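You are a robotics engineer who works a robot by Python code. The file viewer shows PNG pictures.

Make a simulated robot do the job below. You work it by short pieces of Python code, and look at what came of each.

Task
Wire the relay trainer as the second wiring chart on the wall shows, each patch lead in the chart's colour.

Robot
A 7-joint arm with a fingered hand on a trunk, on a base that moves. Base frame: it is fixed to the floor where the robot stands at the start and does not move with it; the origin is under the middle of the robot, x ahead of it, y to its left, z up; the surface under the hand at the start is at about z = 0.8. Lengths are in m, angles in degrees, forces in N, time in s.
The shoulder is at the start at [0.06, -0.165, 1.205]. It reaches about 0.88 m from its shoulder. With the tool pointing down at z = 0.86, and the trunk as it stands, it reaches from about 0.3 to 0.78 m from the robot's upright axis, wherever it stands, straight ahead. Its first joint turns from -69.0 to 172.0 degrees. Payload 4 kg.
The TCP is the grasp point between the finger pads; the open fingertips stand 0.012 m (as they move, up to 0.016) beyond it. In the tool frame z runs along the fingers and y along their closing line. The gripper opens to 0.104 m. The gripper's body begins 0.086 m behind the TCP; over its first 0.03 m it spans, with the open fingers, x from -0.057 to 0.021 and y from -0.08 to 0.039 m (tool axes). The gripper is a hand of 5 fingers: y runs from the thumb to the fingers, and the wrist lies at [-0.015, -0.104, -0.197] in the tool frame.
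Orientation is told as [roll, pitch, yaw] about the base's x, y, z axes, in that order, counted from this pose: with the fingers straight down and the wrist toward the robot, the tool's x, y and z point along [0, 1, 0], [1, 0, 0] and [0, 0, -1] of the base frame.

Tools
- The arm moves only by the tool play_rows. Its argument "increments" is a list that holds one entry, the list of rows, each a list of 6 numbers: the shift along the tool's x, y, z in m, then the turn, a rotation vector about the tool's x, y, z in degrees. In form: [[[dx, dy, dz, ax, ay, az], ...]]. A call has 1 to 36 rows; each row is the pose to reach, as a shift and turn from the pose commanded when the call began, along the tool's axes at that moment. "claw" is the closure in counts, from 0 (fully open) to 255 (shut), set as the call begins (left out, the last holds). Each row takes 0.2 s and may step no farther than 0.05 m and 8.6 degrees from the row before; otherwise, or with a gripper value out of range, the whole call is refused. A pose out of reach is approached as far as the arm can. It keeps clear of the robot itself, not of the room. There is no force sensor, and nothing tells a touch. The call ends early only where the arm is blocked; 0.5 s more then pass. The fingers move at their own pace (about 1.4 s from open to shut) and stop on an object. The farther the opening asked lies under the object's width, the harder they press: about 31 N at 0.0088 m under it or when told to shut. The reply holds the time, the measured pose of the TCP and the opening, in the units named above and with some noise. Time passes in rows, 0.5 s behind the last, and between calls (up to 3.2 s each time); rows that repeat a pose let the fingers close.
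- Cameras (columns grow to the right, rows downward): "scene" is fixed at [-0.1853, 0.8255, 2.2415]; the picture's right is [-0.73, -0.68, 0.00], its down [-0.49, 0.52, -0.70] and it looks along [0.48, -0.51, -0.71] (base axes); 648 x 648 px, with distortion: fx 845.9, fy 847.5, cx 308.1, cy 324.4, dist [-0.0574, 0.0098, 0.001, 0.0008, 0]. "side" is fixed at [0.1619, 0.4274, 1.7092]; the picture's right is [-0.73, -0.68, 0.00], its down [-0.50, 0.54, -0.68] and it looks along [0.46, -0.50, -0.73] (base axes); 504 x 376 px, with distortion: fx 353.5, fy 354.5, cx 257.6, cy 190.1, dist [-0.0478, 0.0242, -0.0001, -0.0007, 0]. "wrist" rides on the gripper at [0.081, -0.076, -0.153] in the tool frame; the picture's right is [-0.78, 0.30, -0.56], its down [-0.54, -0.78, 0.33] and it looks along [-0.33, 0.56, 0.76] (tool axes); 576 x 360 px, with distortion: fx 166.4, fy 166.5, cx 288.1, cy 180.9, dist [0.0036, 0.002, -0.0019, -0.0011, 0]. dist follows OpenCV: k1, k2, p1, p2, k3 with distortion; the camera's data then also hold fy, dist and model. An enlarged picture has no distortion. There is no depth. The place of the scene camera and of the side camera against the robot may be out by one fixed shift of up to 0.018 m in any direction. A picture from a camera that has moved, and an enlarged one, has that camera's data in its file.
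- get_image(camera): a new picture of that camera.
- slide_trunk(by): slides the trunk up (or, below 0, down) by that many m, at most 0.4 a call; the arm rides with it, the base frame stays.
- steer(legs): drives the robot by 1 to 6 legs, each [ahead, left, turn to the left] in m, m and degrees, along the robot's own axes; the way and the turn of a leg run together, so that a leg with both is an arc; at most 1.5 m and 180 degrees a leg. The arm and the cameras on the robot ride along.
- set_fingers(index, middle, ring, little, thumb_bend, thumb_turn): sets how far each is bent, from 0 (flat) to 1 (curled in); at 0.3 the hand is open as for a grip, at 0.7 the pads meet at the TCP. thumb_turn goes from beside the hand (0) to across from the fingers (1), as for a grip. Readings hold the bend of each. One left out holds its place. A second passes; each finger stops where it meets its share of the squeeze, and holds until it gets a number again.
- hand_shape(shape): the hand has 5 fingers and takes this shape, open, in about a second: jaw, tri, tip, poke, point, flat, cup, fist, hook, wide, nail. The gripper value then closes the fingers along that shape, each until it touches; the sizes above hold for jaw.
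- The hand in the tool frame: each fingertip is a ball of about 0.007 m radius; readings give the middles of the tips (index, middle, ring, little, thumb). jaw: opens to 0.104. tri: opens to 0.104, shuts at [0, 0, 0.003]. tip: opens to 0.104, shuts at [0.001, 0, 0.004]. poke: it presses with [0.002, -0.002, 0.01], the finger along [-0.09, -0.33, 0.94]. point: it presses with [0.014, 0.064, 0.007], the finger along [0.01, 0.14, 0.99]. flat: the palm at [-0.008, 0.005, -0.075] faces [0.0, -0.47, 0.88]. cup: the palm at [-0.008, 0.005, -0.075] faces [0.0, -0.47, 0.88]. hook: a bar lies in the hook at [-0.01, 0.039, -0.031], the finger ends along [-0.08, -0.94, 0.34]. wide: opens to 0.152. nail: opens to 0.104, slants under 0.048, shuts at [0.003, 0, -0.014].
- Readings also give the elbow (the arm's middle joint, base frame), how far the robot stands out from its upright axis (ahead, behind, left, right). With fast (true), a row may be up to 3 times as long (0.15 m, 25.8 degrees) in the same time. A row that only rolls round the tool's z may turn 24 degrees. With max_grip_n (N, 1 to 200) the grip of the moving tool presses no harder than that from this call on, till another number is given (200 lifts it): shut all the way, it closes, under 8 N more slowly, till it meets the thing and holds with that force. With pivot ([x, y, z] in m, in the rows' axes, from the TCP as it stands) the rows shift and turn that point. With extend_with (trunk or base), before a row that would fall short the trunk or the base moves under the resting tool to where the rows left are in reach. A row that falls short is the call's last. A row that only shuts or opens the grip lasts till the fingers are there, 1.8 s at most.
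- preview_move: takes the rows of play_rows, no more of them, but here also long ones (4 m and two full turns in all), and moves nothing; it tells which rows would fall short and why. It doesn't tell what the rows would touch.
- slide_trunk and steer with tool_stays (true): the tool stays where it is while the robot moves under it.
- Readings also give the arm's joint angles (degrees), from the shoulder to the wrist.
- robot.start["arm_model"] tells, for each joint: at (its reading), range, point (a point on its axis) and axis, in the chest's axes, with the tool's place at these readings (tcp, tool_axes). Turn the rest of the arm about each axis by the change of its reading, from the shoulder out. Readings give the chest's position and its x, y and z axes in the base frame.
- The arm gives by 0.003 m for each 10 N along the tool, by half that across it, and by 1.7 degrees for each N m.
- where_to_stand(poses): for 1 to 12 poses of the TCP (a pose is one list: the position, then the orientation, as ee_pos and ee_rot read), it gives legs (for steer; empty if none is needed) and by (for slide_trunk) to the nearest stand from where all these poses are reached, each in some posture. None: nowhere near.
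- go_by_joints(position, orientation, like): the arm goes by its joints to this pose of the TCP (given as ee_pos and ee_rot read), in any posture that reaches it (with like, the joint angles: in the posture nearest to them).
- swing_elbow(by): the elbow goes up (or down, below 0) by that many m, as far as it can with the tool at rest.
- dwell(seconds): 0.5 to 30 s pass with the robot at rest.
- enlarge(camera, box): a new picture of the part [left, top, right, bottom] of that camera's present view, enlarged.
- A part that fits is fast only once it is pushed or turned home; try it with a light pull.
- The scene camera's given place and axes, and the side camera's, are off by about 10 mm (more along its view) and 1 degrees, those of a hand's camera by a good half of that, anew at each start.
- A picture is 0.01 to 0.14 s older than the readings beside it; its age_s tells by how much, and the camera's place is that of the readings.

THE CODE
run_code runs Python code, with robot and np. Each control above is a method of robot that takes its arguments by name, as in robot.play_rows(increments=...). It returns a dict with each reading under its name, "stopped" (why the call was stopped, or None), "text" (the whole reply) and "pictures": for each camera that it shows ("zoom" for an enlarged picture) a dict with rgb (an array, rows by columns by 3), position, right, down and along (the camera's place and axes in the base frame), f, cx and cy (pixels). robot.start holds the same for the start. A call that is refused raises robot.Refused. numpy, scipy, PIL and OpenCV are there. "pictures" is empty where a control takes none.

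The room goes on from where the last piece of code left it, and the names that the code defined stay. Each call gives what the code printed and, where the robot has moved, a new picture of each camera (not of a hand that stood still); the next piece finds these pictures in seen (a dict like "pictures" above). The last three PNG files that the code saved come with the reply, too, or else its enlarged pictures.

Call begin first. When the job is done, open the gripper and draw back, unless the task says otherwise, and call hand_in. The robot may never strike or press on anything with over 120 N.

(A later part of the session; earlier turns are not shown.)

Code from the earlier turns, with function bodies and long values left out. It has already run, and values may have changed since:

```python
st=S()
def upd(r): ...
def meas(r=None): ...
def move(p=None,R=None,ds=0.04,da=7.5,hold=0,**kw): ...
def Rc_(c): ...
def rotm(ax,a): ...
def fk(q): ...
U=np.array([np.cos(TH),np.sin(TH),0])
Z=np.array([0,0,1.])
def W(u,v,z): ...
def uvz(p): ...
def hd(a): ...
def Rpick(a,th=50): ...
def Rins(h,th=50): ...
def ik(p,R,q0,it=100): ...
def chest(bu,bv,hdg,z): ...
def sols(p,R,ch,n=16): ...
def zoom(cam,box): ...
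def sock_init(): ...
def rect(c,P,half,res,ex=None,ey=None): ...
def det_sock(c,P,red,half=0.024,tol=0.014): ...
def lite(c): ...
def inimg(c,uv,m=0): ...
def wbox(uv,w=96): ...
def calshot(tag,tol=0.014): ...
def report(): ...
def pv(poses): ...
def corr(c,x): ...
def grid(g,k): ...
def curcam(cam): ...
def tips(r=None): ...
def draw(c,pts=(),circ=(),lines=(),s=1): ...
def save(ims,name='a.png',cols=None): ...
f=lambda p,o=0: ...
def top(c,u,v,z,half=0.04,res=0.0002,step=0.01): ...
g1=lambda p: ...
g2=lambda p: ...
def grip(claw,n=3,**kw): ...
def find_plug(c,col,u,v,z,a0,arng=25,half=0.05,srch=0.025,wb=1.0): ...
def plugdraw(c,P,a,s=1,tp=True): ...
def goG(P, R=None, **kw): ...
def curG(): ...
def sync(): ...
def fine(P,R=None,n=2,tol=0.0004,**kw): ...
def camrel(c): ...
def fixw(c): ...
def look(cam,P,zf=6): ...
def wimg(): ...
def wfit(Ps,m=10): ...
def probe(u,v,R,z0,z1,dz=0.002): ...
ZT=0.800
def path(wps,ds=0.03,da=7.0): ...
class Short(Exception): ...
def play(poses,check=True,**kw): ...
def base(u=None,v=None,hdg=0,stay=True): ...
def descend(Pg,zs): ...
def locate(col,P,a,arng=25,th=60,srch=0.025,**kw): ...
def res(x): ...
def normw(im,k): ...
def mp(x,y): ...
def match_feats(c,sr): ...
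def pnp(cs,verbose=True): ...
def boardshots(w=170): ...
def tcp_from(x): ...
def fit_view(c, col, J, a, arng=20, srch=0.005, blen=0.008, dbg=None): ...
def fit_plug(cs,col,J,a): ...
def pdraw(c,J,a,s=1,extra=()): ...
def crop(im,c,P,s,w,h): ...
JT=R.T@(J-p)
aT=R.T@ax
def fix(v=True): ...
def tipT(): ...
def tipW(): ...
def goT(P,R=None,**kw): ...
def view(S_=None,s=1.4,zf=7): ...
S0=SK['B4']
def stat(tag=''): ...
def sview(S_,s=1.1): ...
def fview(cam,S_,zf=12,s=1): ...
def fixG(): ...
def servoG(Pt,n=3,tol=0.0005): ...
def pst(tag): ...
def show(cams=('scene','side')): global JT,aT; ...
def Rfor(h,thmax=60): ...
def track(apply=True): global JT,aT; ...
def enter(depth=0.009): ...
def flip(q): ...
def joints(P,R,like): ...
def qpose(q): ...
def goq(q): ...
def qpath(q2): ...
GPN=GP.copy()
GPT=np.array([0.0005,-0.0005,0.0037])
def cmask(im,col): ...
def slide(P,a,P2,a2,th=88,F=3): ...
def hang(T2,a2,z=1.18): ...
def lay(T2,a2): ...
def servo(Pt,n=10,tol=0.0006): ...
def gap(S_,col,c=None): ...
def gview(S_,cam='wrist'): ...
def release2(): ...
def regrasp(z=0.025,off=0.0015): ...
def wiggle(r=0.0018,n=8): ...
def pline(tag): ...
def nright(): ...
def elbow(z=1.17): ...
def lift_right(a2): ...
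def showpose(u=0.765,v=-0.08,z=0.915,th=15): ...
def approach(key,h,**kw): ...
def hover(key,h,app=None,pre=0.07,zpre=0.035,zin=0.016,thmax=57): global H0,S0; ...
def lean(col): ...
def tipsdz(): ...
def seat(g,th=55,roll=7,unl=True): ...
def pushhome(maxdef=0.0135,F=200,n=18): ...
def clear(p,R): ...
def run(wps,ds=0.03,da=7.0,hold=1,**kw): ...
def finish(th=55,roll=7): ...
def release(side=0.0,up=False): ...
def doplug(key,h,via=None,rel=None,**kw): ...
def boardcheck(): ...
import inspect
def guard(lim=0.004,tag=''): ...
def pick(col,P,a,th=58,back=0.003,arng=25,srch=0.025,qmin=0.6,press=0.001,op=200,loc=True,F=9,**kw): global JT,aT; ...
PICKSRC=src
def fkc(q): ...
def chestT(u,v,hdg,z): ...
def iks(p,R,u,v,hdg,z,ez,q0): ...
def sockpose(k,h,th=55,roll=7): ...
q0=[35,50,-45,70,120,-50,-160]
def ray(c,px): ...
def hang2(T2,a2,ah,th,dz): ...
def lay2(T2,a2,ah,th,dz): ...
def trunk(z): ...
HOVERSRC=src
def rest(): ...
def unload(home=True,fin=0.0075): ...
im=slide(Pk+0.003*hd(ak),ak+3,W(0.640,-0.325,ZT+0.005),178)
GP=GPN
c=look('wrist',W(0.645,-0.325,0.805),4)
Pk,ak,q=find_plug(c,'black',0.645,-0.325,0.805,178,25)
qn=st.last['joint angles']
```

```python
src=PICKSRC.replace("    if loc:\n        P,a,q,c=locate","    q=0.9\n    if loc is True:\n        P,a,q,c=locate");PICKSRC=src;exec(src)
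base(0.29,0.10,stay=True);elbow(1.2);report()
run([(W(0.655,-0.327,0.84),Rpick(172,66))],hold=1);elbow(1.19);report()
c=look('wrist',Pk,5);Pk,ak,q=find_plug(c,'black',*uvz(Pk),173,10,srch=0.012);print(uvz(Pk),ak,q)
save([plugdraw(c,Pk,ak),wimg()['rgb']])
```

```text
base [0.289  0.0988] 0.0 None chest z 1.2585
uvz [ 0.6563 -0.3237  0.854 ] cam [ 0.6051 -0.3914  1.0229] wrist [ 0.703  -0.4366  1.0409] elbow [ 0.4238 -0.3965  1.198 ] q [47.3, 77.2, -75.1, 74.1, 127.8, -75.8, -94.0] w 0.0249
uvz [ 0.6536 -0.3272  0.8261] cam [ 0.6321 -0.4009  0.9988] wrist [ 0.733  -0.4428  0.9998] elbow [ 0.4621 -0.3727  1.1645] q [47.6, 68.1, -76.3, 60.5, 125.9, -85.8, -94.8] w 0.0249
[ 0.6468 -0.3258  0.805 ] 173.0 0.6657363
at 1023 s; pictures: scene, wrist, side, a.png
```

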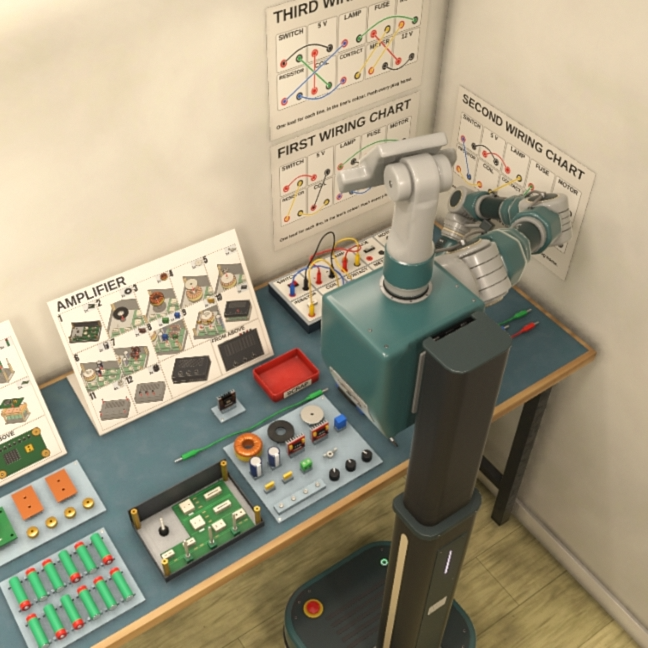

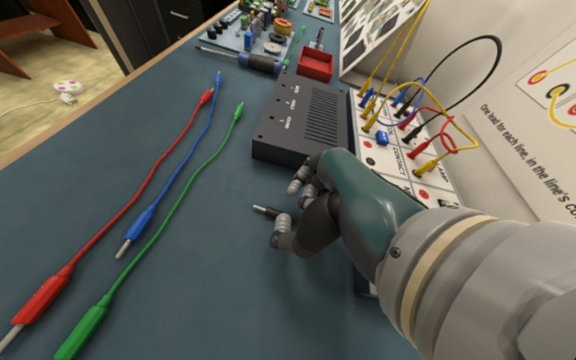

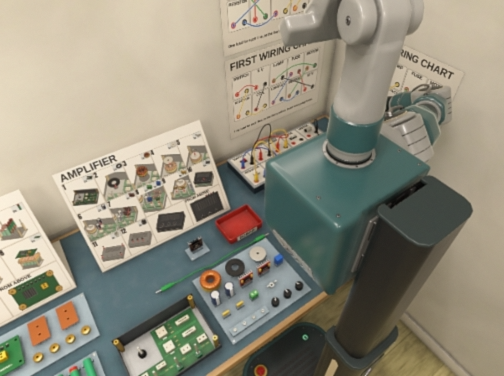

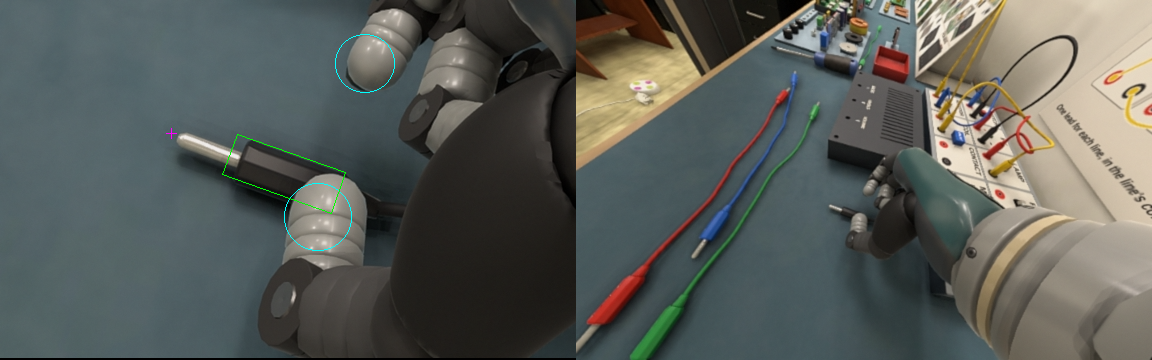

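```python
try:
    ok=pick('black',W(0.649,-0.3268,ZT+0.005),173,th=64,back=0.004,press=0.0,loc='re',op=196);print(ok);report()
finally: save(st.ims)
```

```text
relook [-0.0006  0.0004  0.    ] 173.0 0.86
down: tips over axis [2.7009 2.9306]
widths 0.0064 0.0061 0.0061
True
uvz [ 0.6496 -0.3264  0.8094] cam [ 0.6344 -0.4011  0.9824] wrist [ 0.7355 -0.4424  0.9797] elbow [ 0.4712 -0.3678  1.1507] q [46.1, 65.3, -75.7, 56.5, 125.0, -87.4, -95.8] w 0.0061
at 1031 s; pictures: scene, wrist, side, a.png
```

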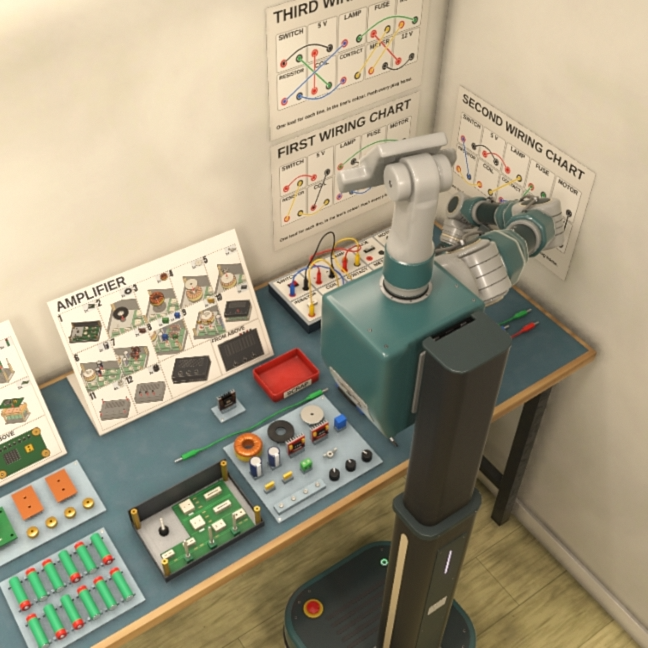

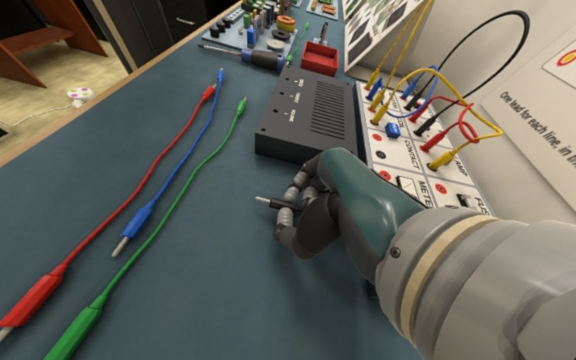

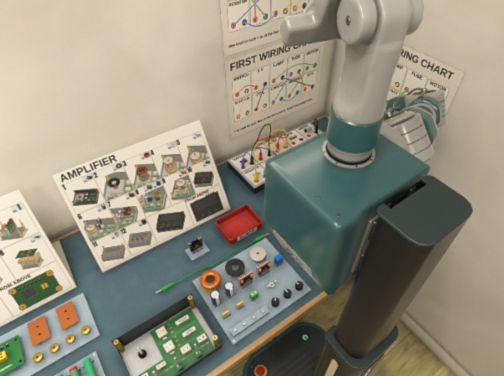

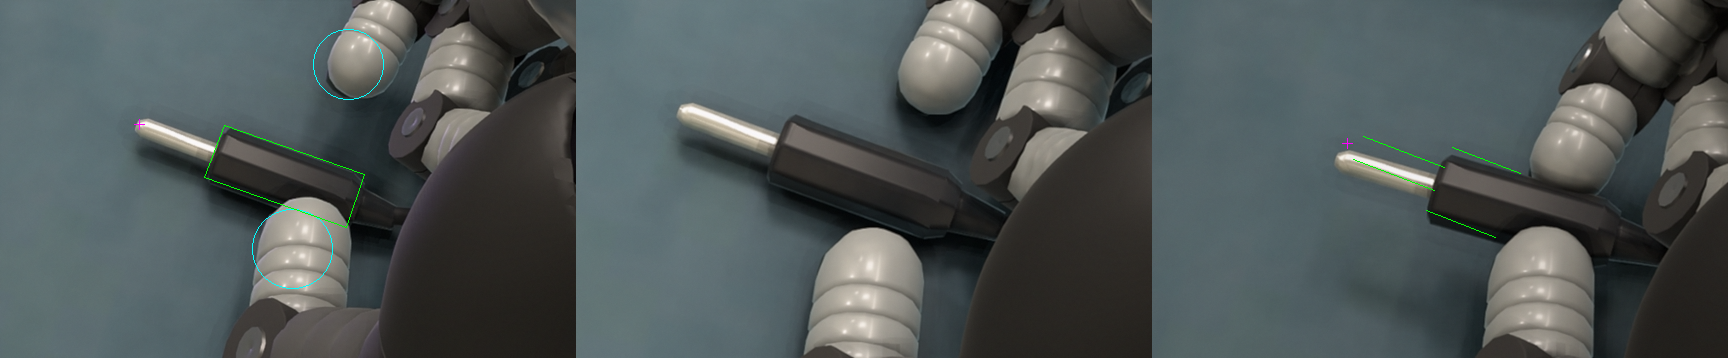

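```python
run([(W(0.665,-0.32,0.87),Rpick(173,68)),(W(0.71,-0.29,0.915),Rpick(178,88)),(W(0.745,-0.27,0.915),Rins(0,15))],da=6,ds=0.015,hold=1)
base(0.15,0.10,stay=True);report()
ims=show();save(ims+[draw(look('side',W(0.76,-0.29,0.87),4))])
```

```text
base [0.1501 0.1002] 0.0 None chest z 1.2571
uvz [ 0.7553 -0.2687  0.9016] cam [ 0.6375 -0.3432  1.0294] wrist [ 0.7189 -0.3712  1.0966] elbow [ 0.4028 -0.33    1.1633] q [61.9, 54.1, -67.8, 53.0, 117.4, -71.7, -108.4] w 0.0058
pnp n 25 / 25 med 0.13 dt mm [-3.6  2.4 -0.4] dr [0.22 0.37 0.07] sd mm [0.4  0.29 0.12]
fit q [1.38, 1.39, 1.38] res mm [0.19 0.11 0.11] ang res [-0.  0. -0.]
JT [ 0.0197 -0.0012 -0.0027] theta 66.8 yaw -2.2 lever 19.9 off [-1.6  0.1  3.6] w 0.0058
at 1037 s; pictures: scene, wrist, side, a.png
```

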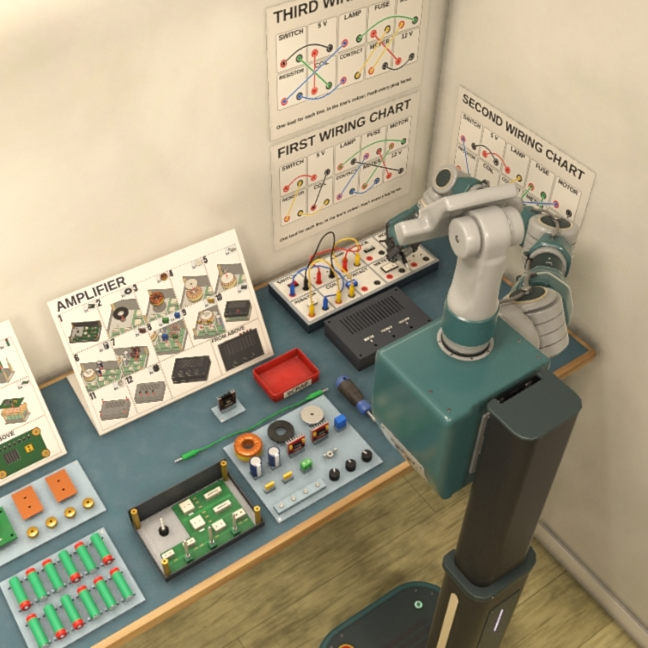

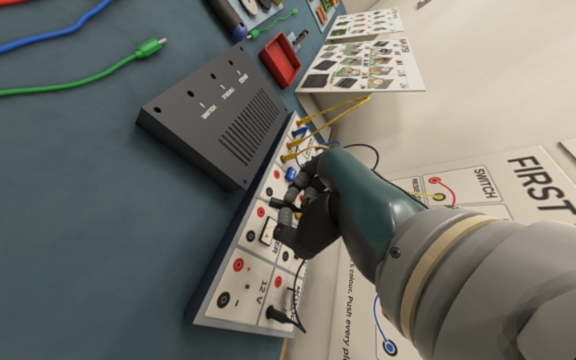

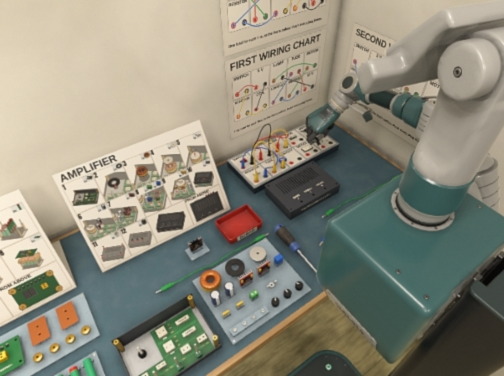

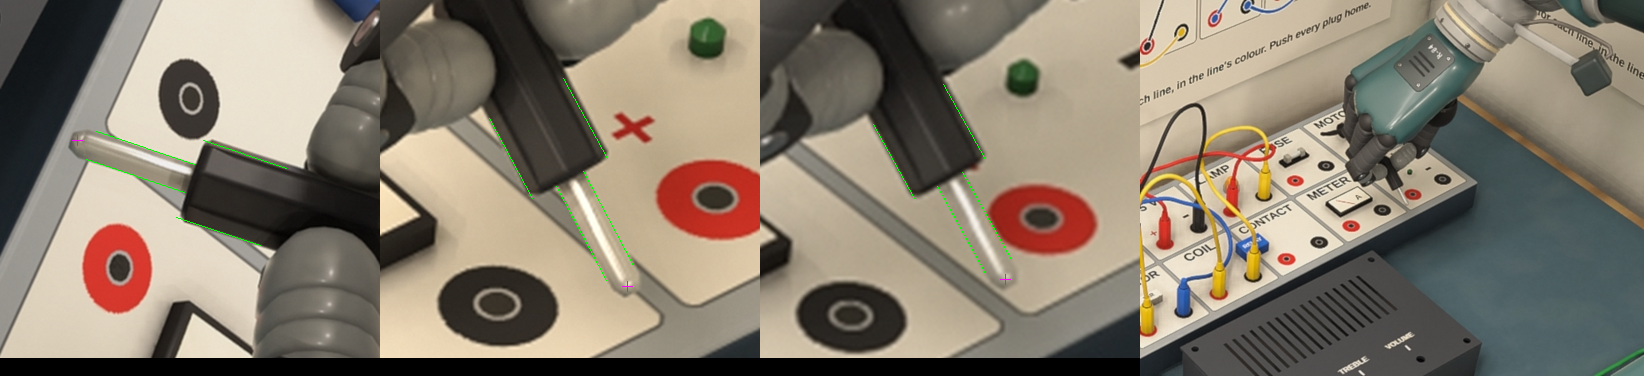

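```python
base(0.18,0.10,stay=True)
print(iks(*sockpose('F9',-25),0.18,0.10,0,1.257,1.07,q0))
run([(W(0.735,-0.34,0.91),Rins(-20,35))],da=6);elbow(1.08);report()
home=doplug('F9',-25,pre=0.04,zpre=0.03,thmax=58);print(home);report()
```

```text
base [0.1798 0.1004] -0.2 None chest z 1.2568
(array([  14.,   56.,  -21.,   62.,  139.,  -30., -150.]), array([ 0.31, -0.34,  1.07]), 0.0)
uvz [ 0.7447 -0.3408  0.897 ] cam [ 0.5738 -0.3593  0.9757] wrist [ 0.6143 -0.4041  1.0668] elbow [ 0.2955 -0.3493  1.0774] q [10.7, 56.8, -4.8, 79.6, 92.0, -54.5, -99.6] w 0.005
uvz [ 0.7875 -0.381   0.8757] cam [ 0.5987 -0.3779  0.885 ] wrist [ 0.5975 -0.4128  0.9885] elbow [ 0.2937 -0.3019  1.0178] q [8.2, 43.8, 5.7, 70.8, 96.6, -39.9, -130.6] w 0.0048
pnp n 42 / 43 med 0.11 dt mm [-4.1  2.7 -1.2] dr [0.15 0.24 0.06] sd mm [0.16 0.13 0.14]
track q 1.19 pitch,yaw [-6.7 -0.7] ty,tn,slip mm [ 0.2 -0.2  1. ]
pnp n 42 / 43 med 0.11 dt mm [-4.1  2.7 -1.2] dr [0.15 0.24 0.06] sd mm [0.16 0.13 0.14]
 servo [[-2.8, 6.0, -3.4], [0.3, 1.2, 0.1]]
pnp n 39 / 40 med 0.1 dt mm [-4.1  2.8 -0.2] dr [0.1  0.28 0.02] sd mm [0.16 0.14 0.14]
 servo [[0.3, 1.2, -0.9], [0.0, 0.1, -0.3]]
entered: gap 12.1 G-S [-2.7  0.7 34.4] cmd-meas [ 0.1  2.8 -6.8] 0.0042
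 at detent: gap 12.2 True lever 22.1 defl -6.8
False
uvz [ 0.7837 -0.3765  0.8653] cam [ 0.5948 -0.3731  0.8736] wrist [ 0.593  -0.4079  0.9771] elbow [ 0.2939 -0.295   1.0126] q [7.5, 42.5, 6.1, 70.4, 96.9, -39.4, -132.3] w 0.0042
at 1051 s; pictures: scene, wrist, side, a.png
```

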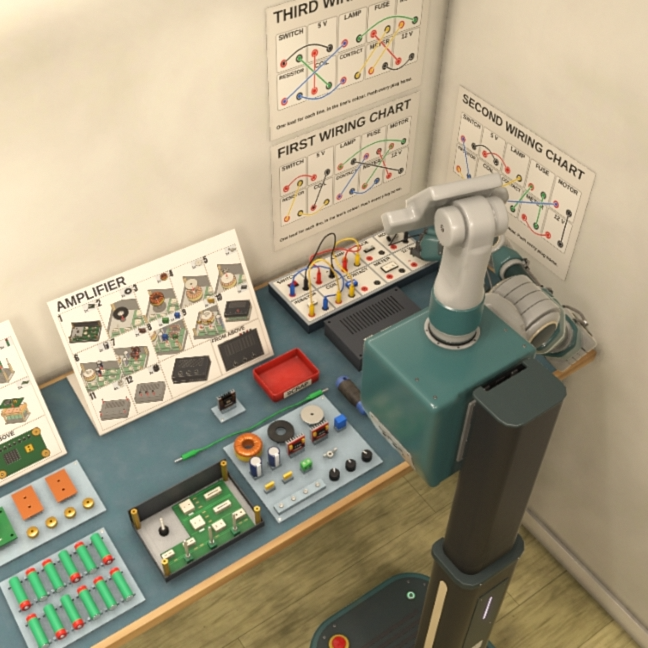

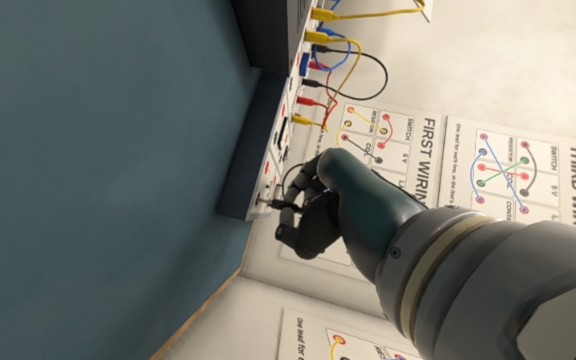

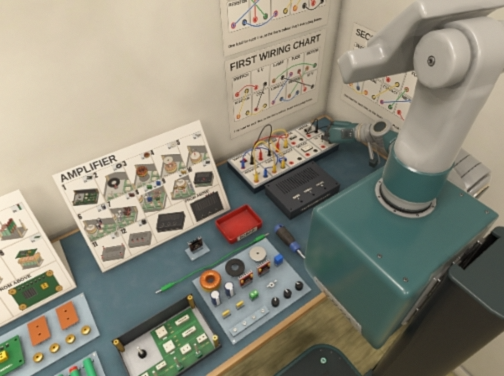

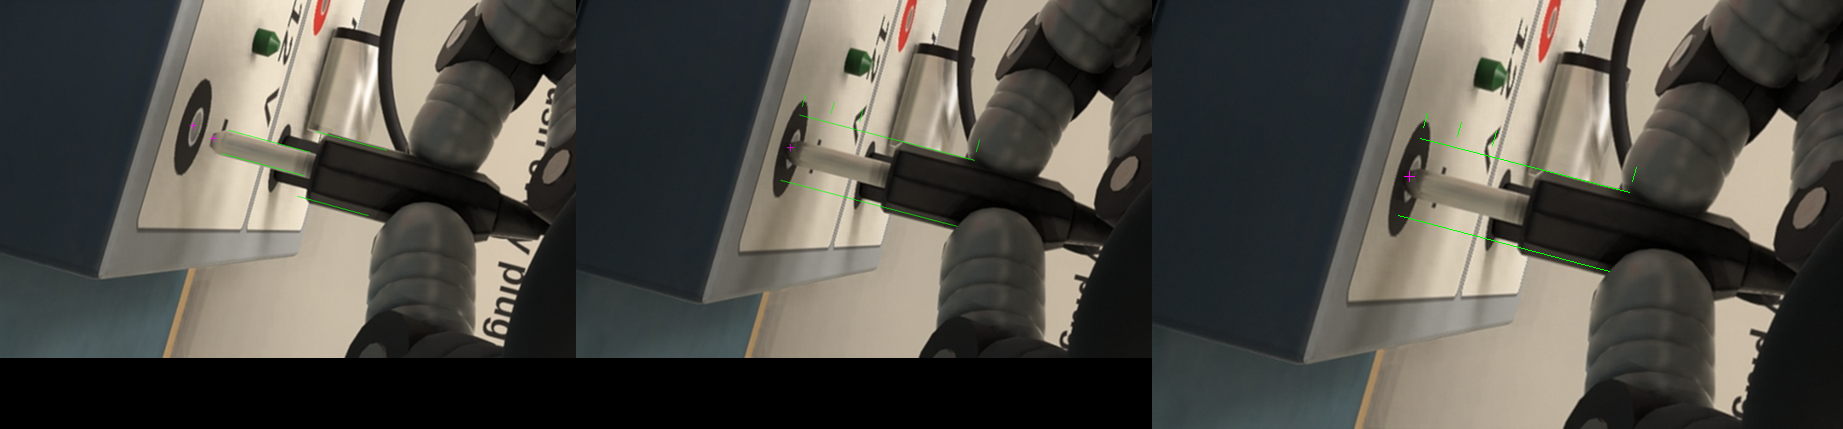

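```python
move(st.p+0.016*Z,ds=0.006,hold=2,check=False)
Jtr,atr=JT.copy(),aT.copy()
JT=np.array([0.0197,-0.0012,-0.0027]);aT=np.array([np.sin(np.radians(66.8)),np.sin(np.radians(-2.2)),np.cos(np.radians(66.8))]);aT/=np.linalg.norm(aT)
p,R=fix();J0=p+R@JT;a0=R@aT
cw=corr(look('wrist',J0,7),st.x);cs_=look('side',J0,12)
save([pdraw(cw,J0,a0),pdraw(cs_,J0,a0,2.5),pdraw(cs_,p+R@Jtr,R@atr,2.5)]);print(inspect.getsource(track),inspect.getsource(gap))
```

```text
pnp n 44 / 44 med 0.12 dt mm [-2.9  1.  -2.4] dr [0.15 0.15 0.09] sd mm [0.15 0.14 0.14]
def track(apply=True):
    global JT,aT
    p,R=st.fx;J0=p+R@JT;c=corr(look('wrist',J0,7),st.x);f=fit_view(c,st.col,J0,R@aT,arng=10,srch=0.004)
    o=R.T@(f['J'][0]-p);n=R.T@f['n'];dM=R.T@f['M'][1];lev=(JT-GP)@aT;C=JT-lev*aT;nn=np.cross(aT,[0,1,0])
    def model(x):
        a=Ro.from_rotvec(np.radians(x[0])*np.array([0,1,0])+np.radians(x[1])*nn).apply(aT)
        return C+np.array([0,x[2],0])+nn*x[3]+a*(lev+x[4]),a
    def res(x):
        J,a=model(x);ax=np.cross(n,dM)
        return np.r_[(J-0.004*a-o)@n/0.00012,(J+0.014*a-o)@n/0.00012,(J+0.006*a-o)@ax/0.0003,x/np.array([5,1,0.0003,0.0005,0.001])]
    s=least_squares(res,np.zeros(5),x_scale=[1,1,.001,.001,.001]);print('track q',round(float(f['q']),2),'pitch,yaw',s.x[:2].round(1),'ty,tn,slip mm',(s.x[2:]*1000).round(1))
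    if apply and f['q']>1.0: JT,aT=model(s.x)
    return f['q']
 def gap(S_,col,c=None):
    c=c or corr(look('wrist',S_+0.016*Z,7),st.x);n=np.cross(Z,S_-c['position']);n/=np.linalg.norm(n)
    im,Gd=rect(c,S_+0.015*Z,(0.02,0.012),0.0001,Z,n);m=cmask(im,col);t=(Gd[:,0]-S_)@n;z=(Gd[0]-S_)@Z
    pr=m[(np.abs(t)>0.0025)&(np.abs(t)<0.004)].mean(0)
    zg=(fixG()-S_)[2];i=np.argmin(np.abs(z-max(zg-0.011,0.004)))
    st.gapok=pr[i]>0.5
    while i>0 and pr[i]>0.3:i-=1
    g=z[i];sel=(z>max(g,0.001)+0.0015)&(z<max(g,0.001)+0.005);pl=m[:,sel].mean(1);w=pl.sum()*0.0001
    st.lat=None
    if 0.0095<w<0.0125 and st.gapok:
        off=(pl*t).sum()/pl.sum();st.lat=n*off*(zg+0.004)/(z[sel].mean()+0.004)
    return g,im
at 1052 s; pictures: scene, wrist, side
```

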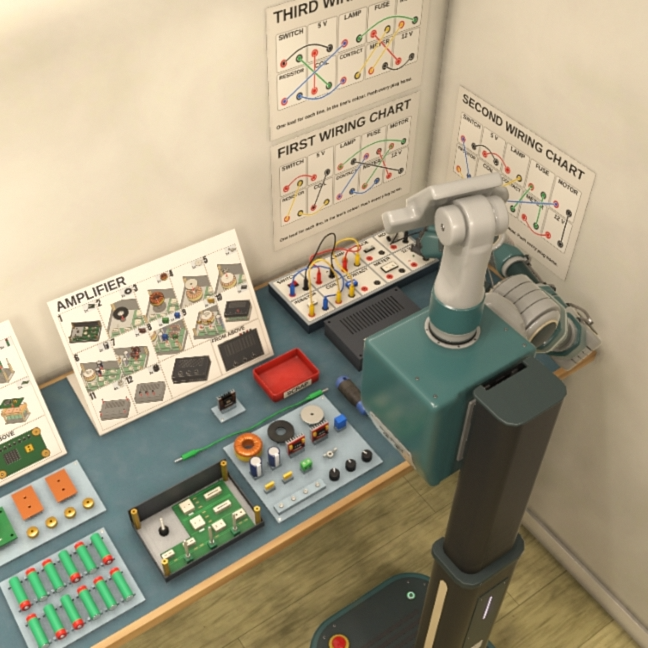

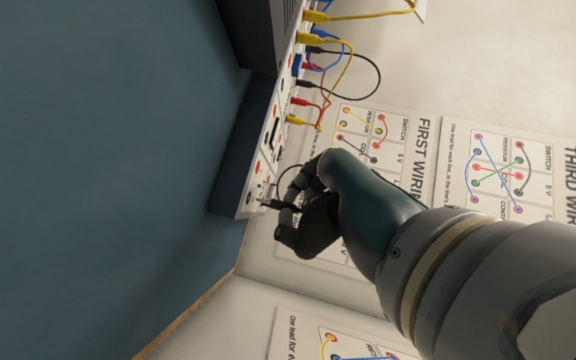

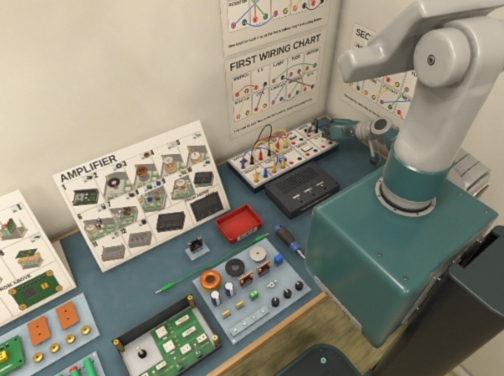

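```python
save([crop(pdraw(cw,J0,a0,1.2),cw,J0,1.2,450,358),crop(pdraw(cs_,J0,a0,2.5),cs_,J0,2.5,450,358),crop(pdraw(cs_,p+R@Jtr,R@atr,2.5),cs_,J0,2.5,450,358)])
```

```text
at 1052 s; pictures: a.png
```

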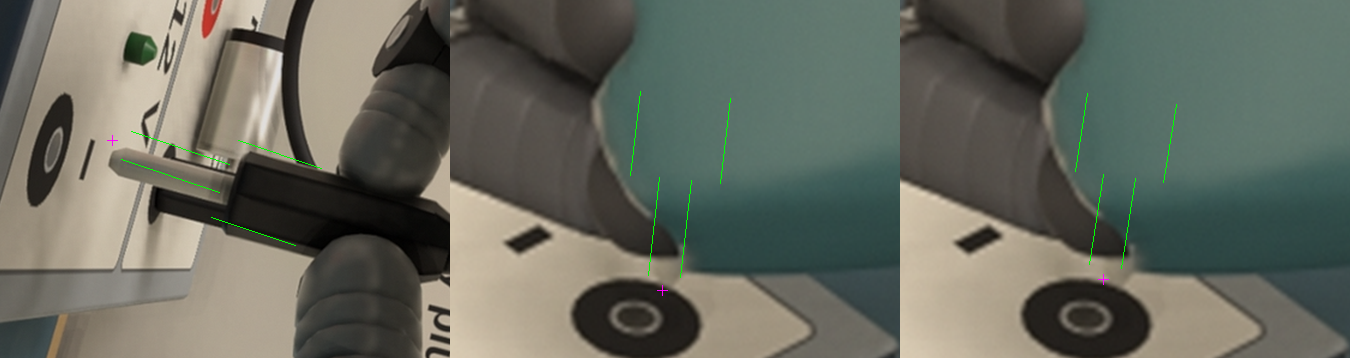

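```python
run([(curG()+0.02*Z-0.02*U,None),(W(0.74,-0.33,0.915),Rins(-10,30)),(W(0.745,-0.265,0.915),Rins(0,15))],da=6,ds=0.015,hold=2)
base(0.16,0.10,stay=True)
ims=show();save(ims+[draw(look('side',W(0.76,-0.29,0.87),4))])
```

```text
base [0.1638 0.0963] -0.2 None chest z 1.2557
pnp n 40 / 40 med 0.15 dt mm [-2.   2.6 -0.6] dr [0.1  0.25 0.02] sd mm [0.33 0.23 0.11]
fit q [1.3, 1.42, 1.44] res mm [0.13 0.11 0.19] ang res [ 0. -0.  0.]
JT [ 0.0187 -0.0015 -0.0023] theta 65.7 yaw -3.9 lever 19.2 off [-1.8  0.3  4. ] w 0.0042
at 1057 s; pictures: scene, wrist, side, a.png
```

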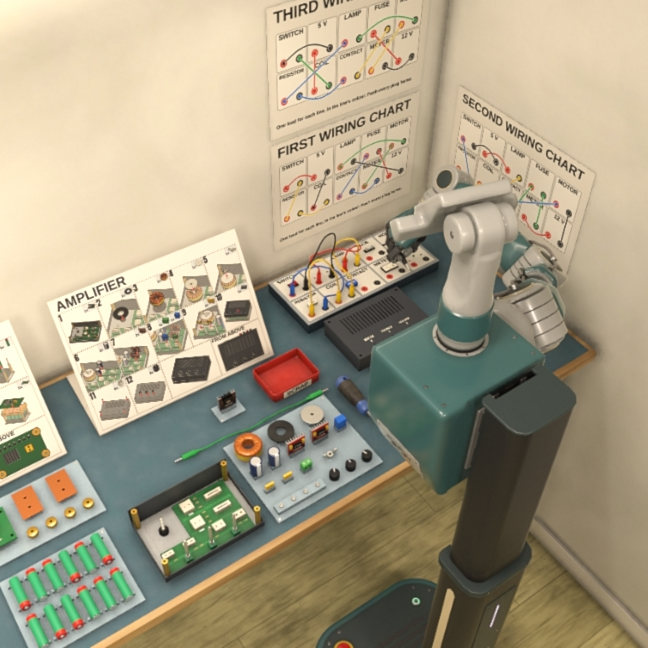

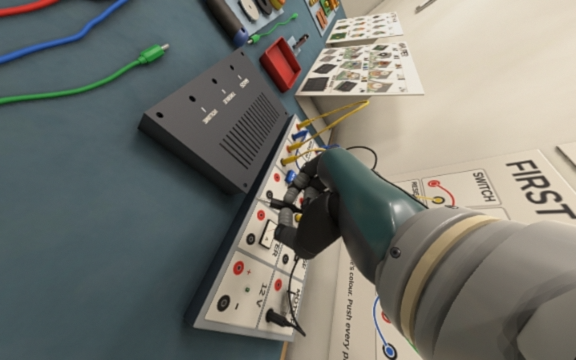

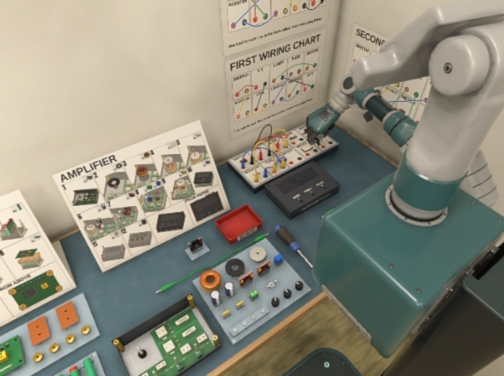

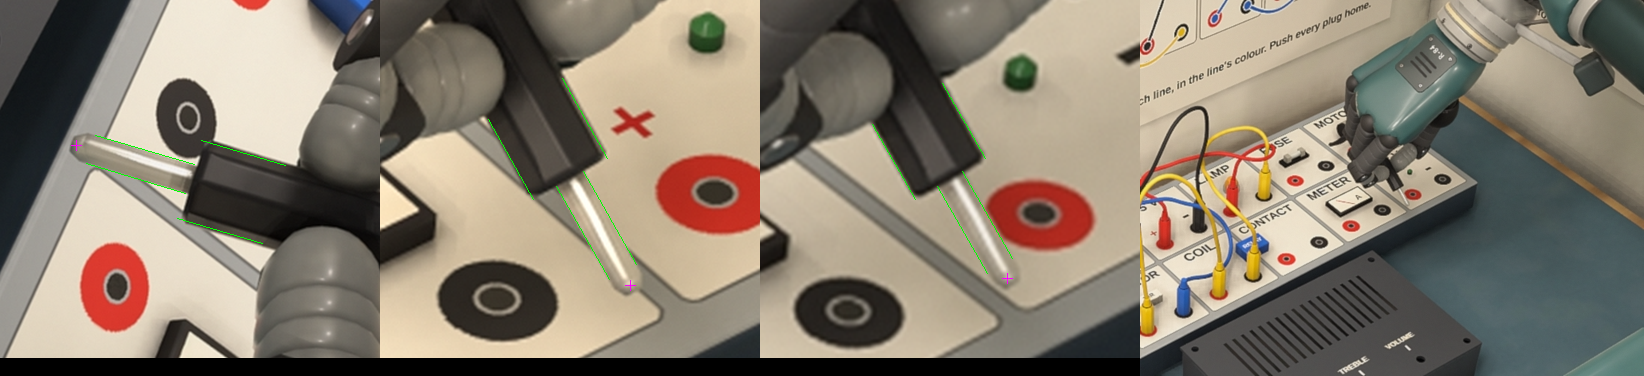

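```python
src=HOVERSRC.replace("thmax=57)","thmax=57,trk=True)").replace("track();","track(trk);");HOVERSRC=src;exec(src)
print(iks(*sockpose('F9',-38),0.164,0.096,0,1.257,1.05,q0))
run([(W(0.735,-0.34,0.91),Rins(-30,35))],da=6);elbow(1.07)
im=hover('F9',-38,pre=0.04,zpre=0.03,thmax=60,trk=False)
save([im.resize((864,537))])
```

```text
(array([  11.,   51.,  -17.,   69.,  110.,  -15., -121.]), array([ 0.29, -0.33,  1.05]), 0.0)
uvz [ 0.7845 -0.3833  0.8745] cam [ 0.6012 -0.3371  0.8751] wrist [ 0.5871 -0.3707  0.9781] elbow [ 0.276  -0.3042  1.018 ] q [7.5, 45.3, -3.1, 75.5, 81.7, -19.9, -107.1] w 0.0042
pnp n 37 / 37 med 0.13 dt mm [-3.8  0.9 -1.3] dr [0.12 0.33 0.  ] sd mm [0.15 0.15 0.13]
track q 1.4 pitch,yaw [-1.5 -0.2] ty,tn,slip mm [-0.2  0.3  0.6]
pnp n 36 / 36 med 0.12 dt mm [-3.8  0.9 -1.3] dr [0.11 0.33 0.  ] sd mm [0.15 0.15 0.13]
 servo [[0.5, 2.7, -3.7], [-0.2, -0.1, -0.0]]
at 1065 s; pictures: scene, wrist, side, a.png
```

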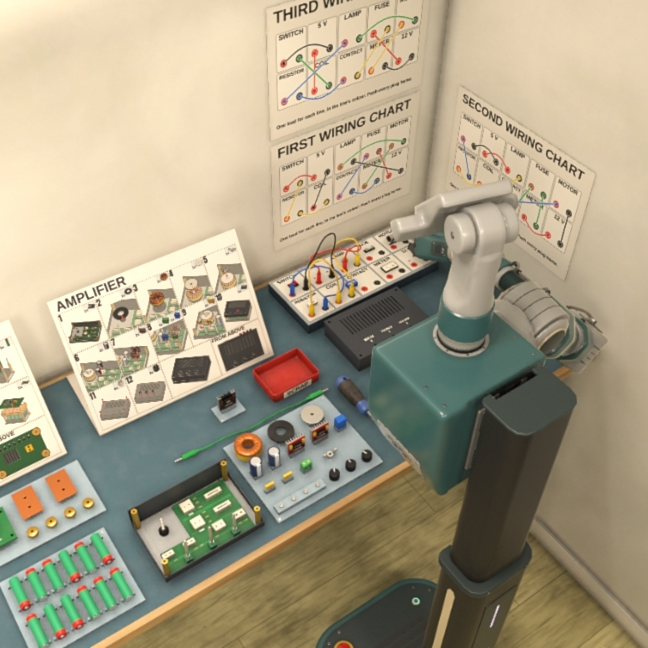

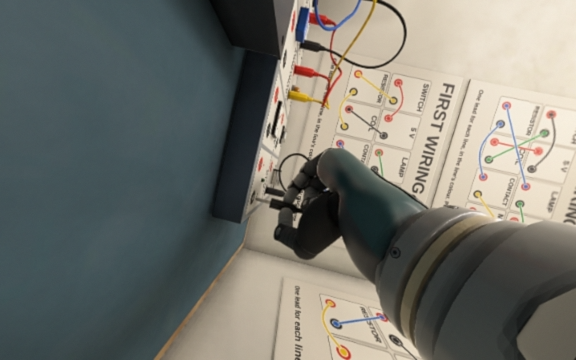

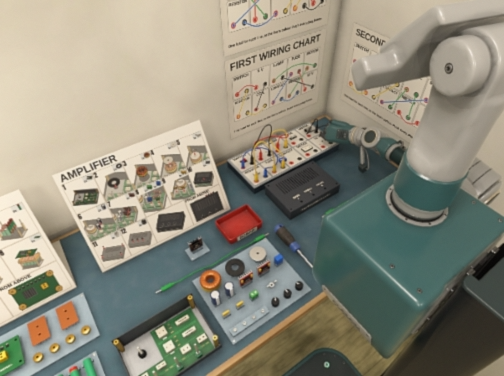

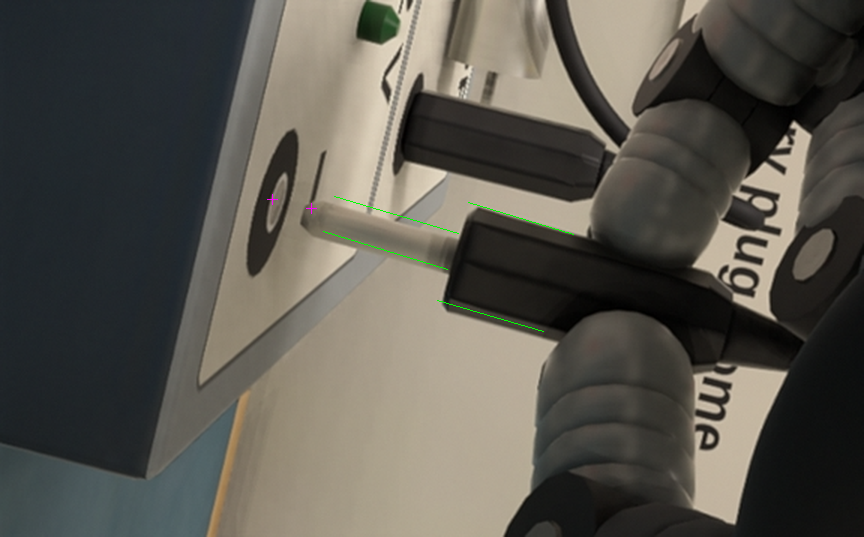

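```python
JT=JT+np.array([0,-0.0006,-0.0002])
home=rest();print(home);report()
```

```text
pnp n 32 / 32 med 0.17 dt mm [-3.5  2.1 -0.5] dr [0.1  0.37 0.03] sd mm [0.15 0.17 0.17]
 servo [[0.3, 0.3, -1.1]]
entered: gap 10.7 G-S [-2.9  2.5 29. ] cmd-meas [-0.9  0.5 -2.7] 0.0039
 at detent: gap 6.9 True lever 18.2 defl -0.4
 regrasp [[3.1, -0.8, -0.2], [0.4, 0.2, -0.7]]
 push gap/Gz/defl 6.6/29.1/-0.4 6.5/28.1/-3.6 6.1/27.3/-5.6 6.0/26.6/-8.8 5.9/25.9/-9.4 5.9/25.2/-10.7 w 4.7/23.8/-10.3 4.5/23.5/-11.9 w -1.8/19.4/-6.1 G-S [-1.8  1.7 19.4] w 0.0017
home True tips dz 2.3
True
uvz [ 0.7833 -0.378   0.8492] cam [ 0.5999 -0.3337  0.8612] wrist [ 0.5901 -0.3769  0.961 ] elbow [ 0.2812 -0.2958  1.0131] q [9.1, 42.8, -2.0, 70.8, 88.9, -23.8, -112.7] w 0.0213
at 1087 s; pictures: scene, wrist, side, a.png
```

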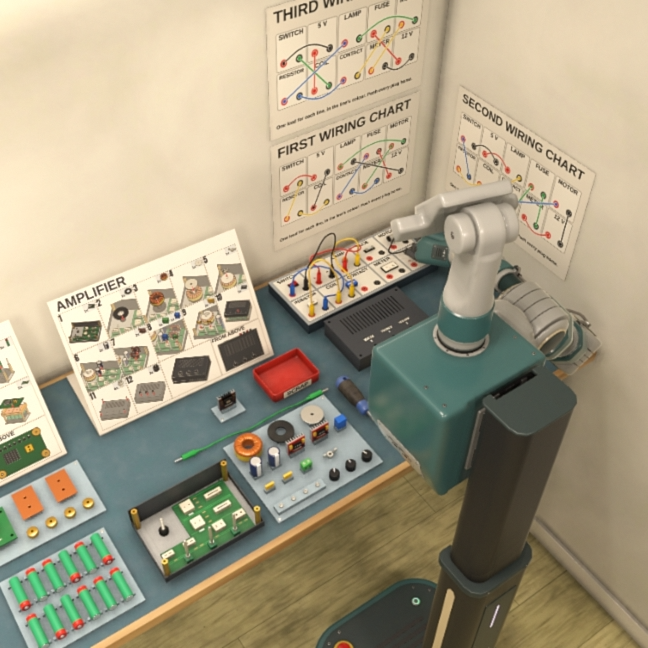

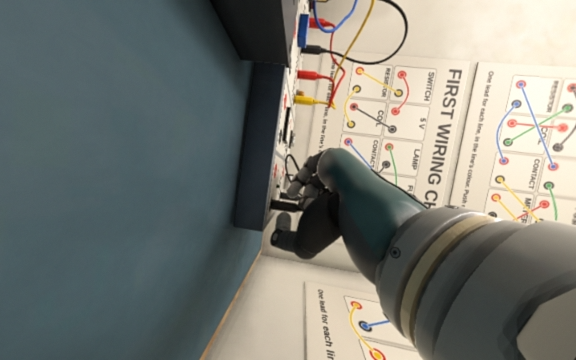

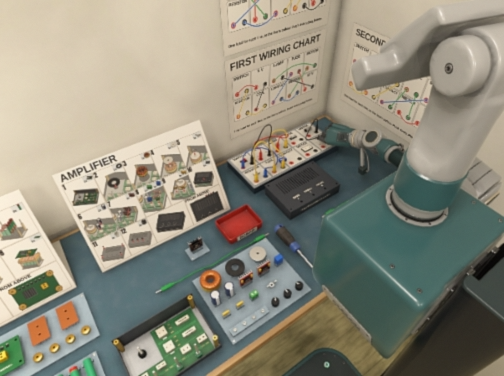

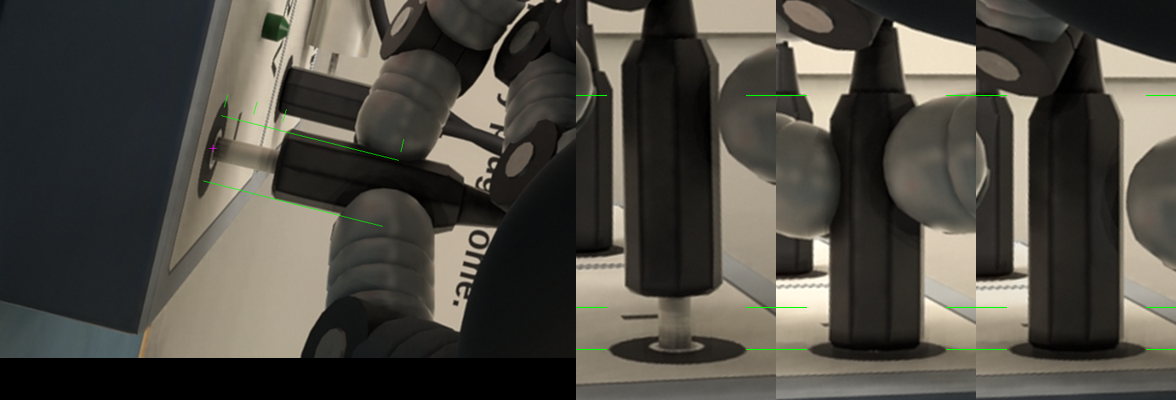

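```python
def repress(z=0.0225,dm=0.008):
    ims=[regrasp(z=z,off=0.0025)]
    for i in range(5):
        move(st.p-0.0025*Z,hold=1,check=False);d=uvz(st.p-meas()[0])
        if d[2]<-dm+0.001: break
    wiggle(0.0015);pline('wig');ims.append(gview(S0))
    unload(False);grip(205,4);fix(False);ims.append(gview(S0));return ims
ims=repress();ims.append(sview(S0,1.2));save(ims)
```

```text
regrasp [[0.9, 0.3, 3.8], [0.1, 0.3, 1.3], [0.6, 0.2, 0.6], [-0.2, 0.3, -0.4]]
wig gap -5.0 True G-S [-1.3  1.2 20.5] defl [ 0.5  1.7 -8.7] 0.0033
at 1099 s; pictures: scene, wrist, side, a.png
```

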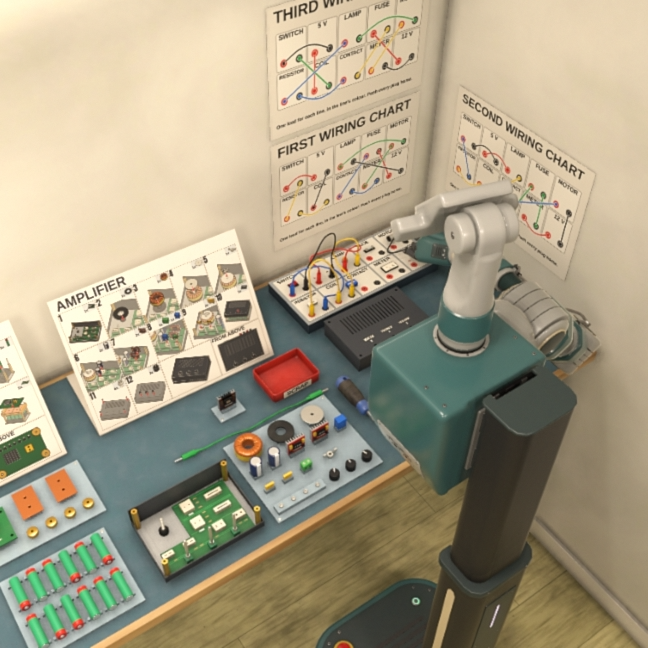

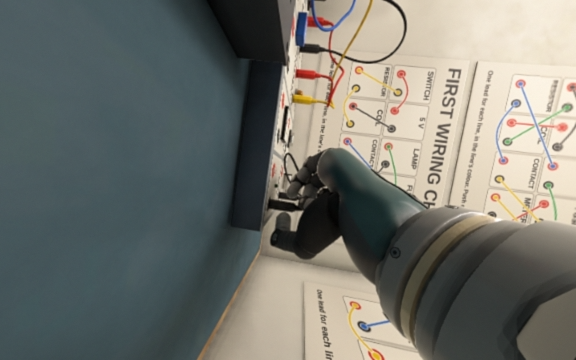

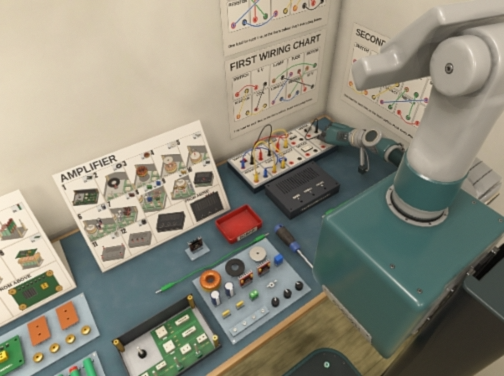

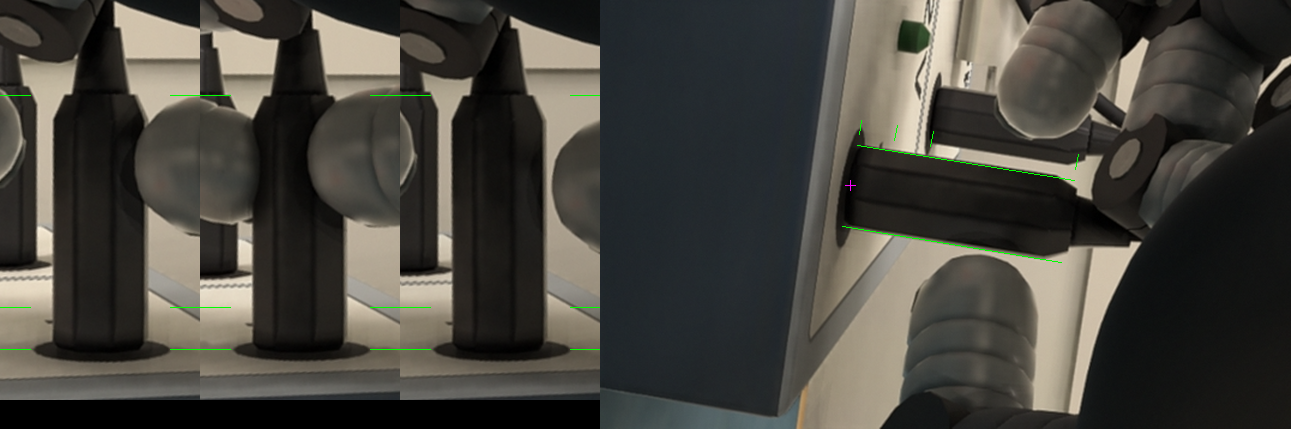

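```python
release()
run([(W(0.66,-0.27,0.95),Rpick(165,85))],hold=1);elbow(1.15);report()
ims=[draw(look('wrist',W(0.81,-0.33,0.86),3)),draw(look('side',W(0.81,-0.3,0.86),6))]
run([(W(0.58,-0.18,0.97),Rpick(130,70)),(W(0.50,-0.11,0.90),Rpick(100,62))],hold=1);base(0.08,0.10,stay=True);elbow(1.17);report()
ims+=[draw(look('scene',W(0.81,-0.3,0.86),8)),top(wimg(),0.50,-0.12,0.805,(0.12,0.08),0.0004,0.02)]
save(ims,cols=2)
```

```text
uvz [ 0.6634 -0.2706  0.9363] cam [ 0.5786 -0.3261  1.0959] wrist [ 0.6675 -0.3786  1.1317] elbow [ 0.3443 -0.3662  1.1481] q [43.4, 63.6, -41.7, 73.4, 107.1, -83.3, -74.6] w 0.0204
base [0.0772 0.1014] -0.2 None chest z 1.2551
uvz [ 0.4961 -0.1095  0.8858] cam [ 0.4215 -0.1224  1.0591] wrist [ 0.4119 -0.2311  1.0531] elbow [ 0.1737 -0.3948  1.1878] q [21.8, 79.7, -54.4, 117.0, 70.4, -22.0, 34.1] w 0.0204
at 1111 s; pictures: scene, wrist, side, a.png
```

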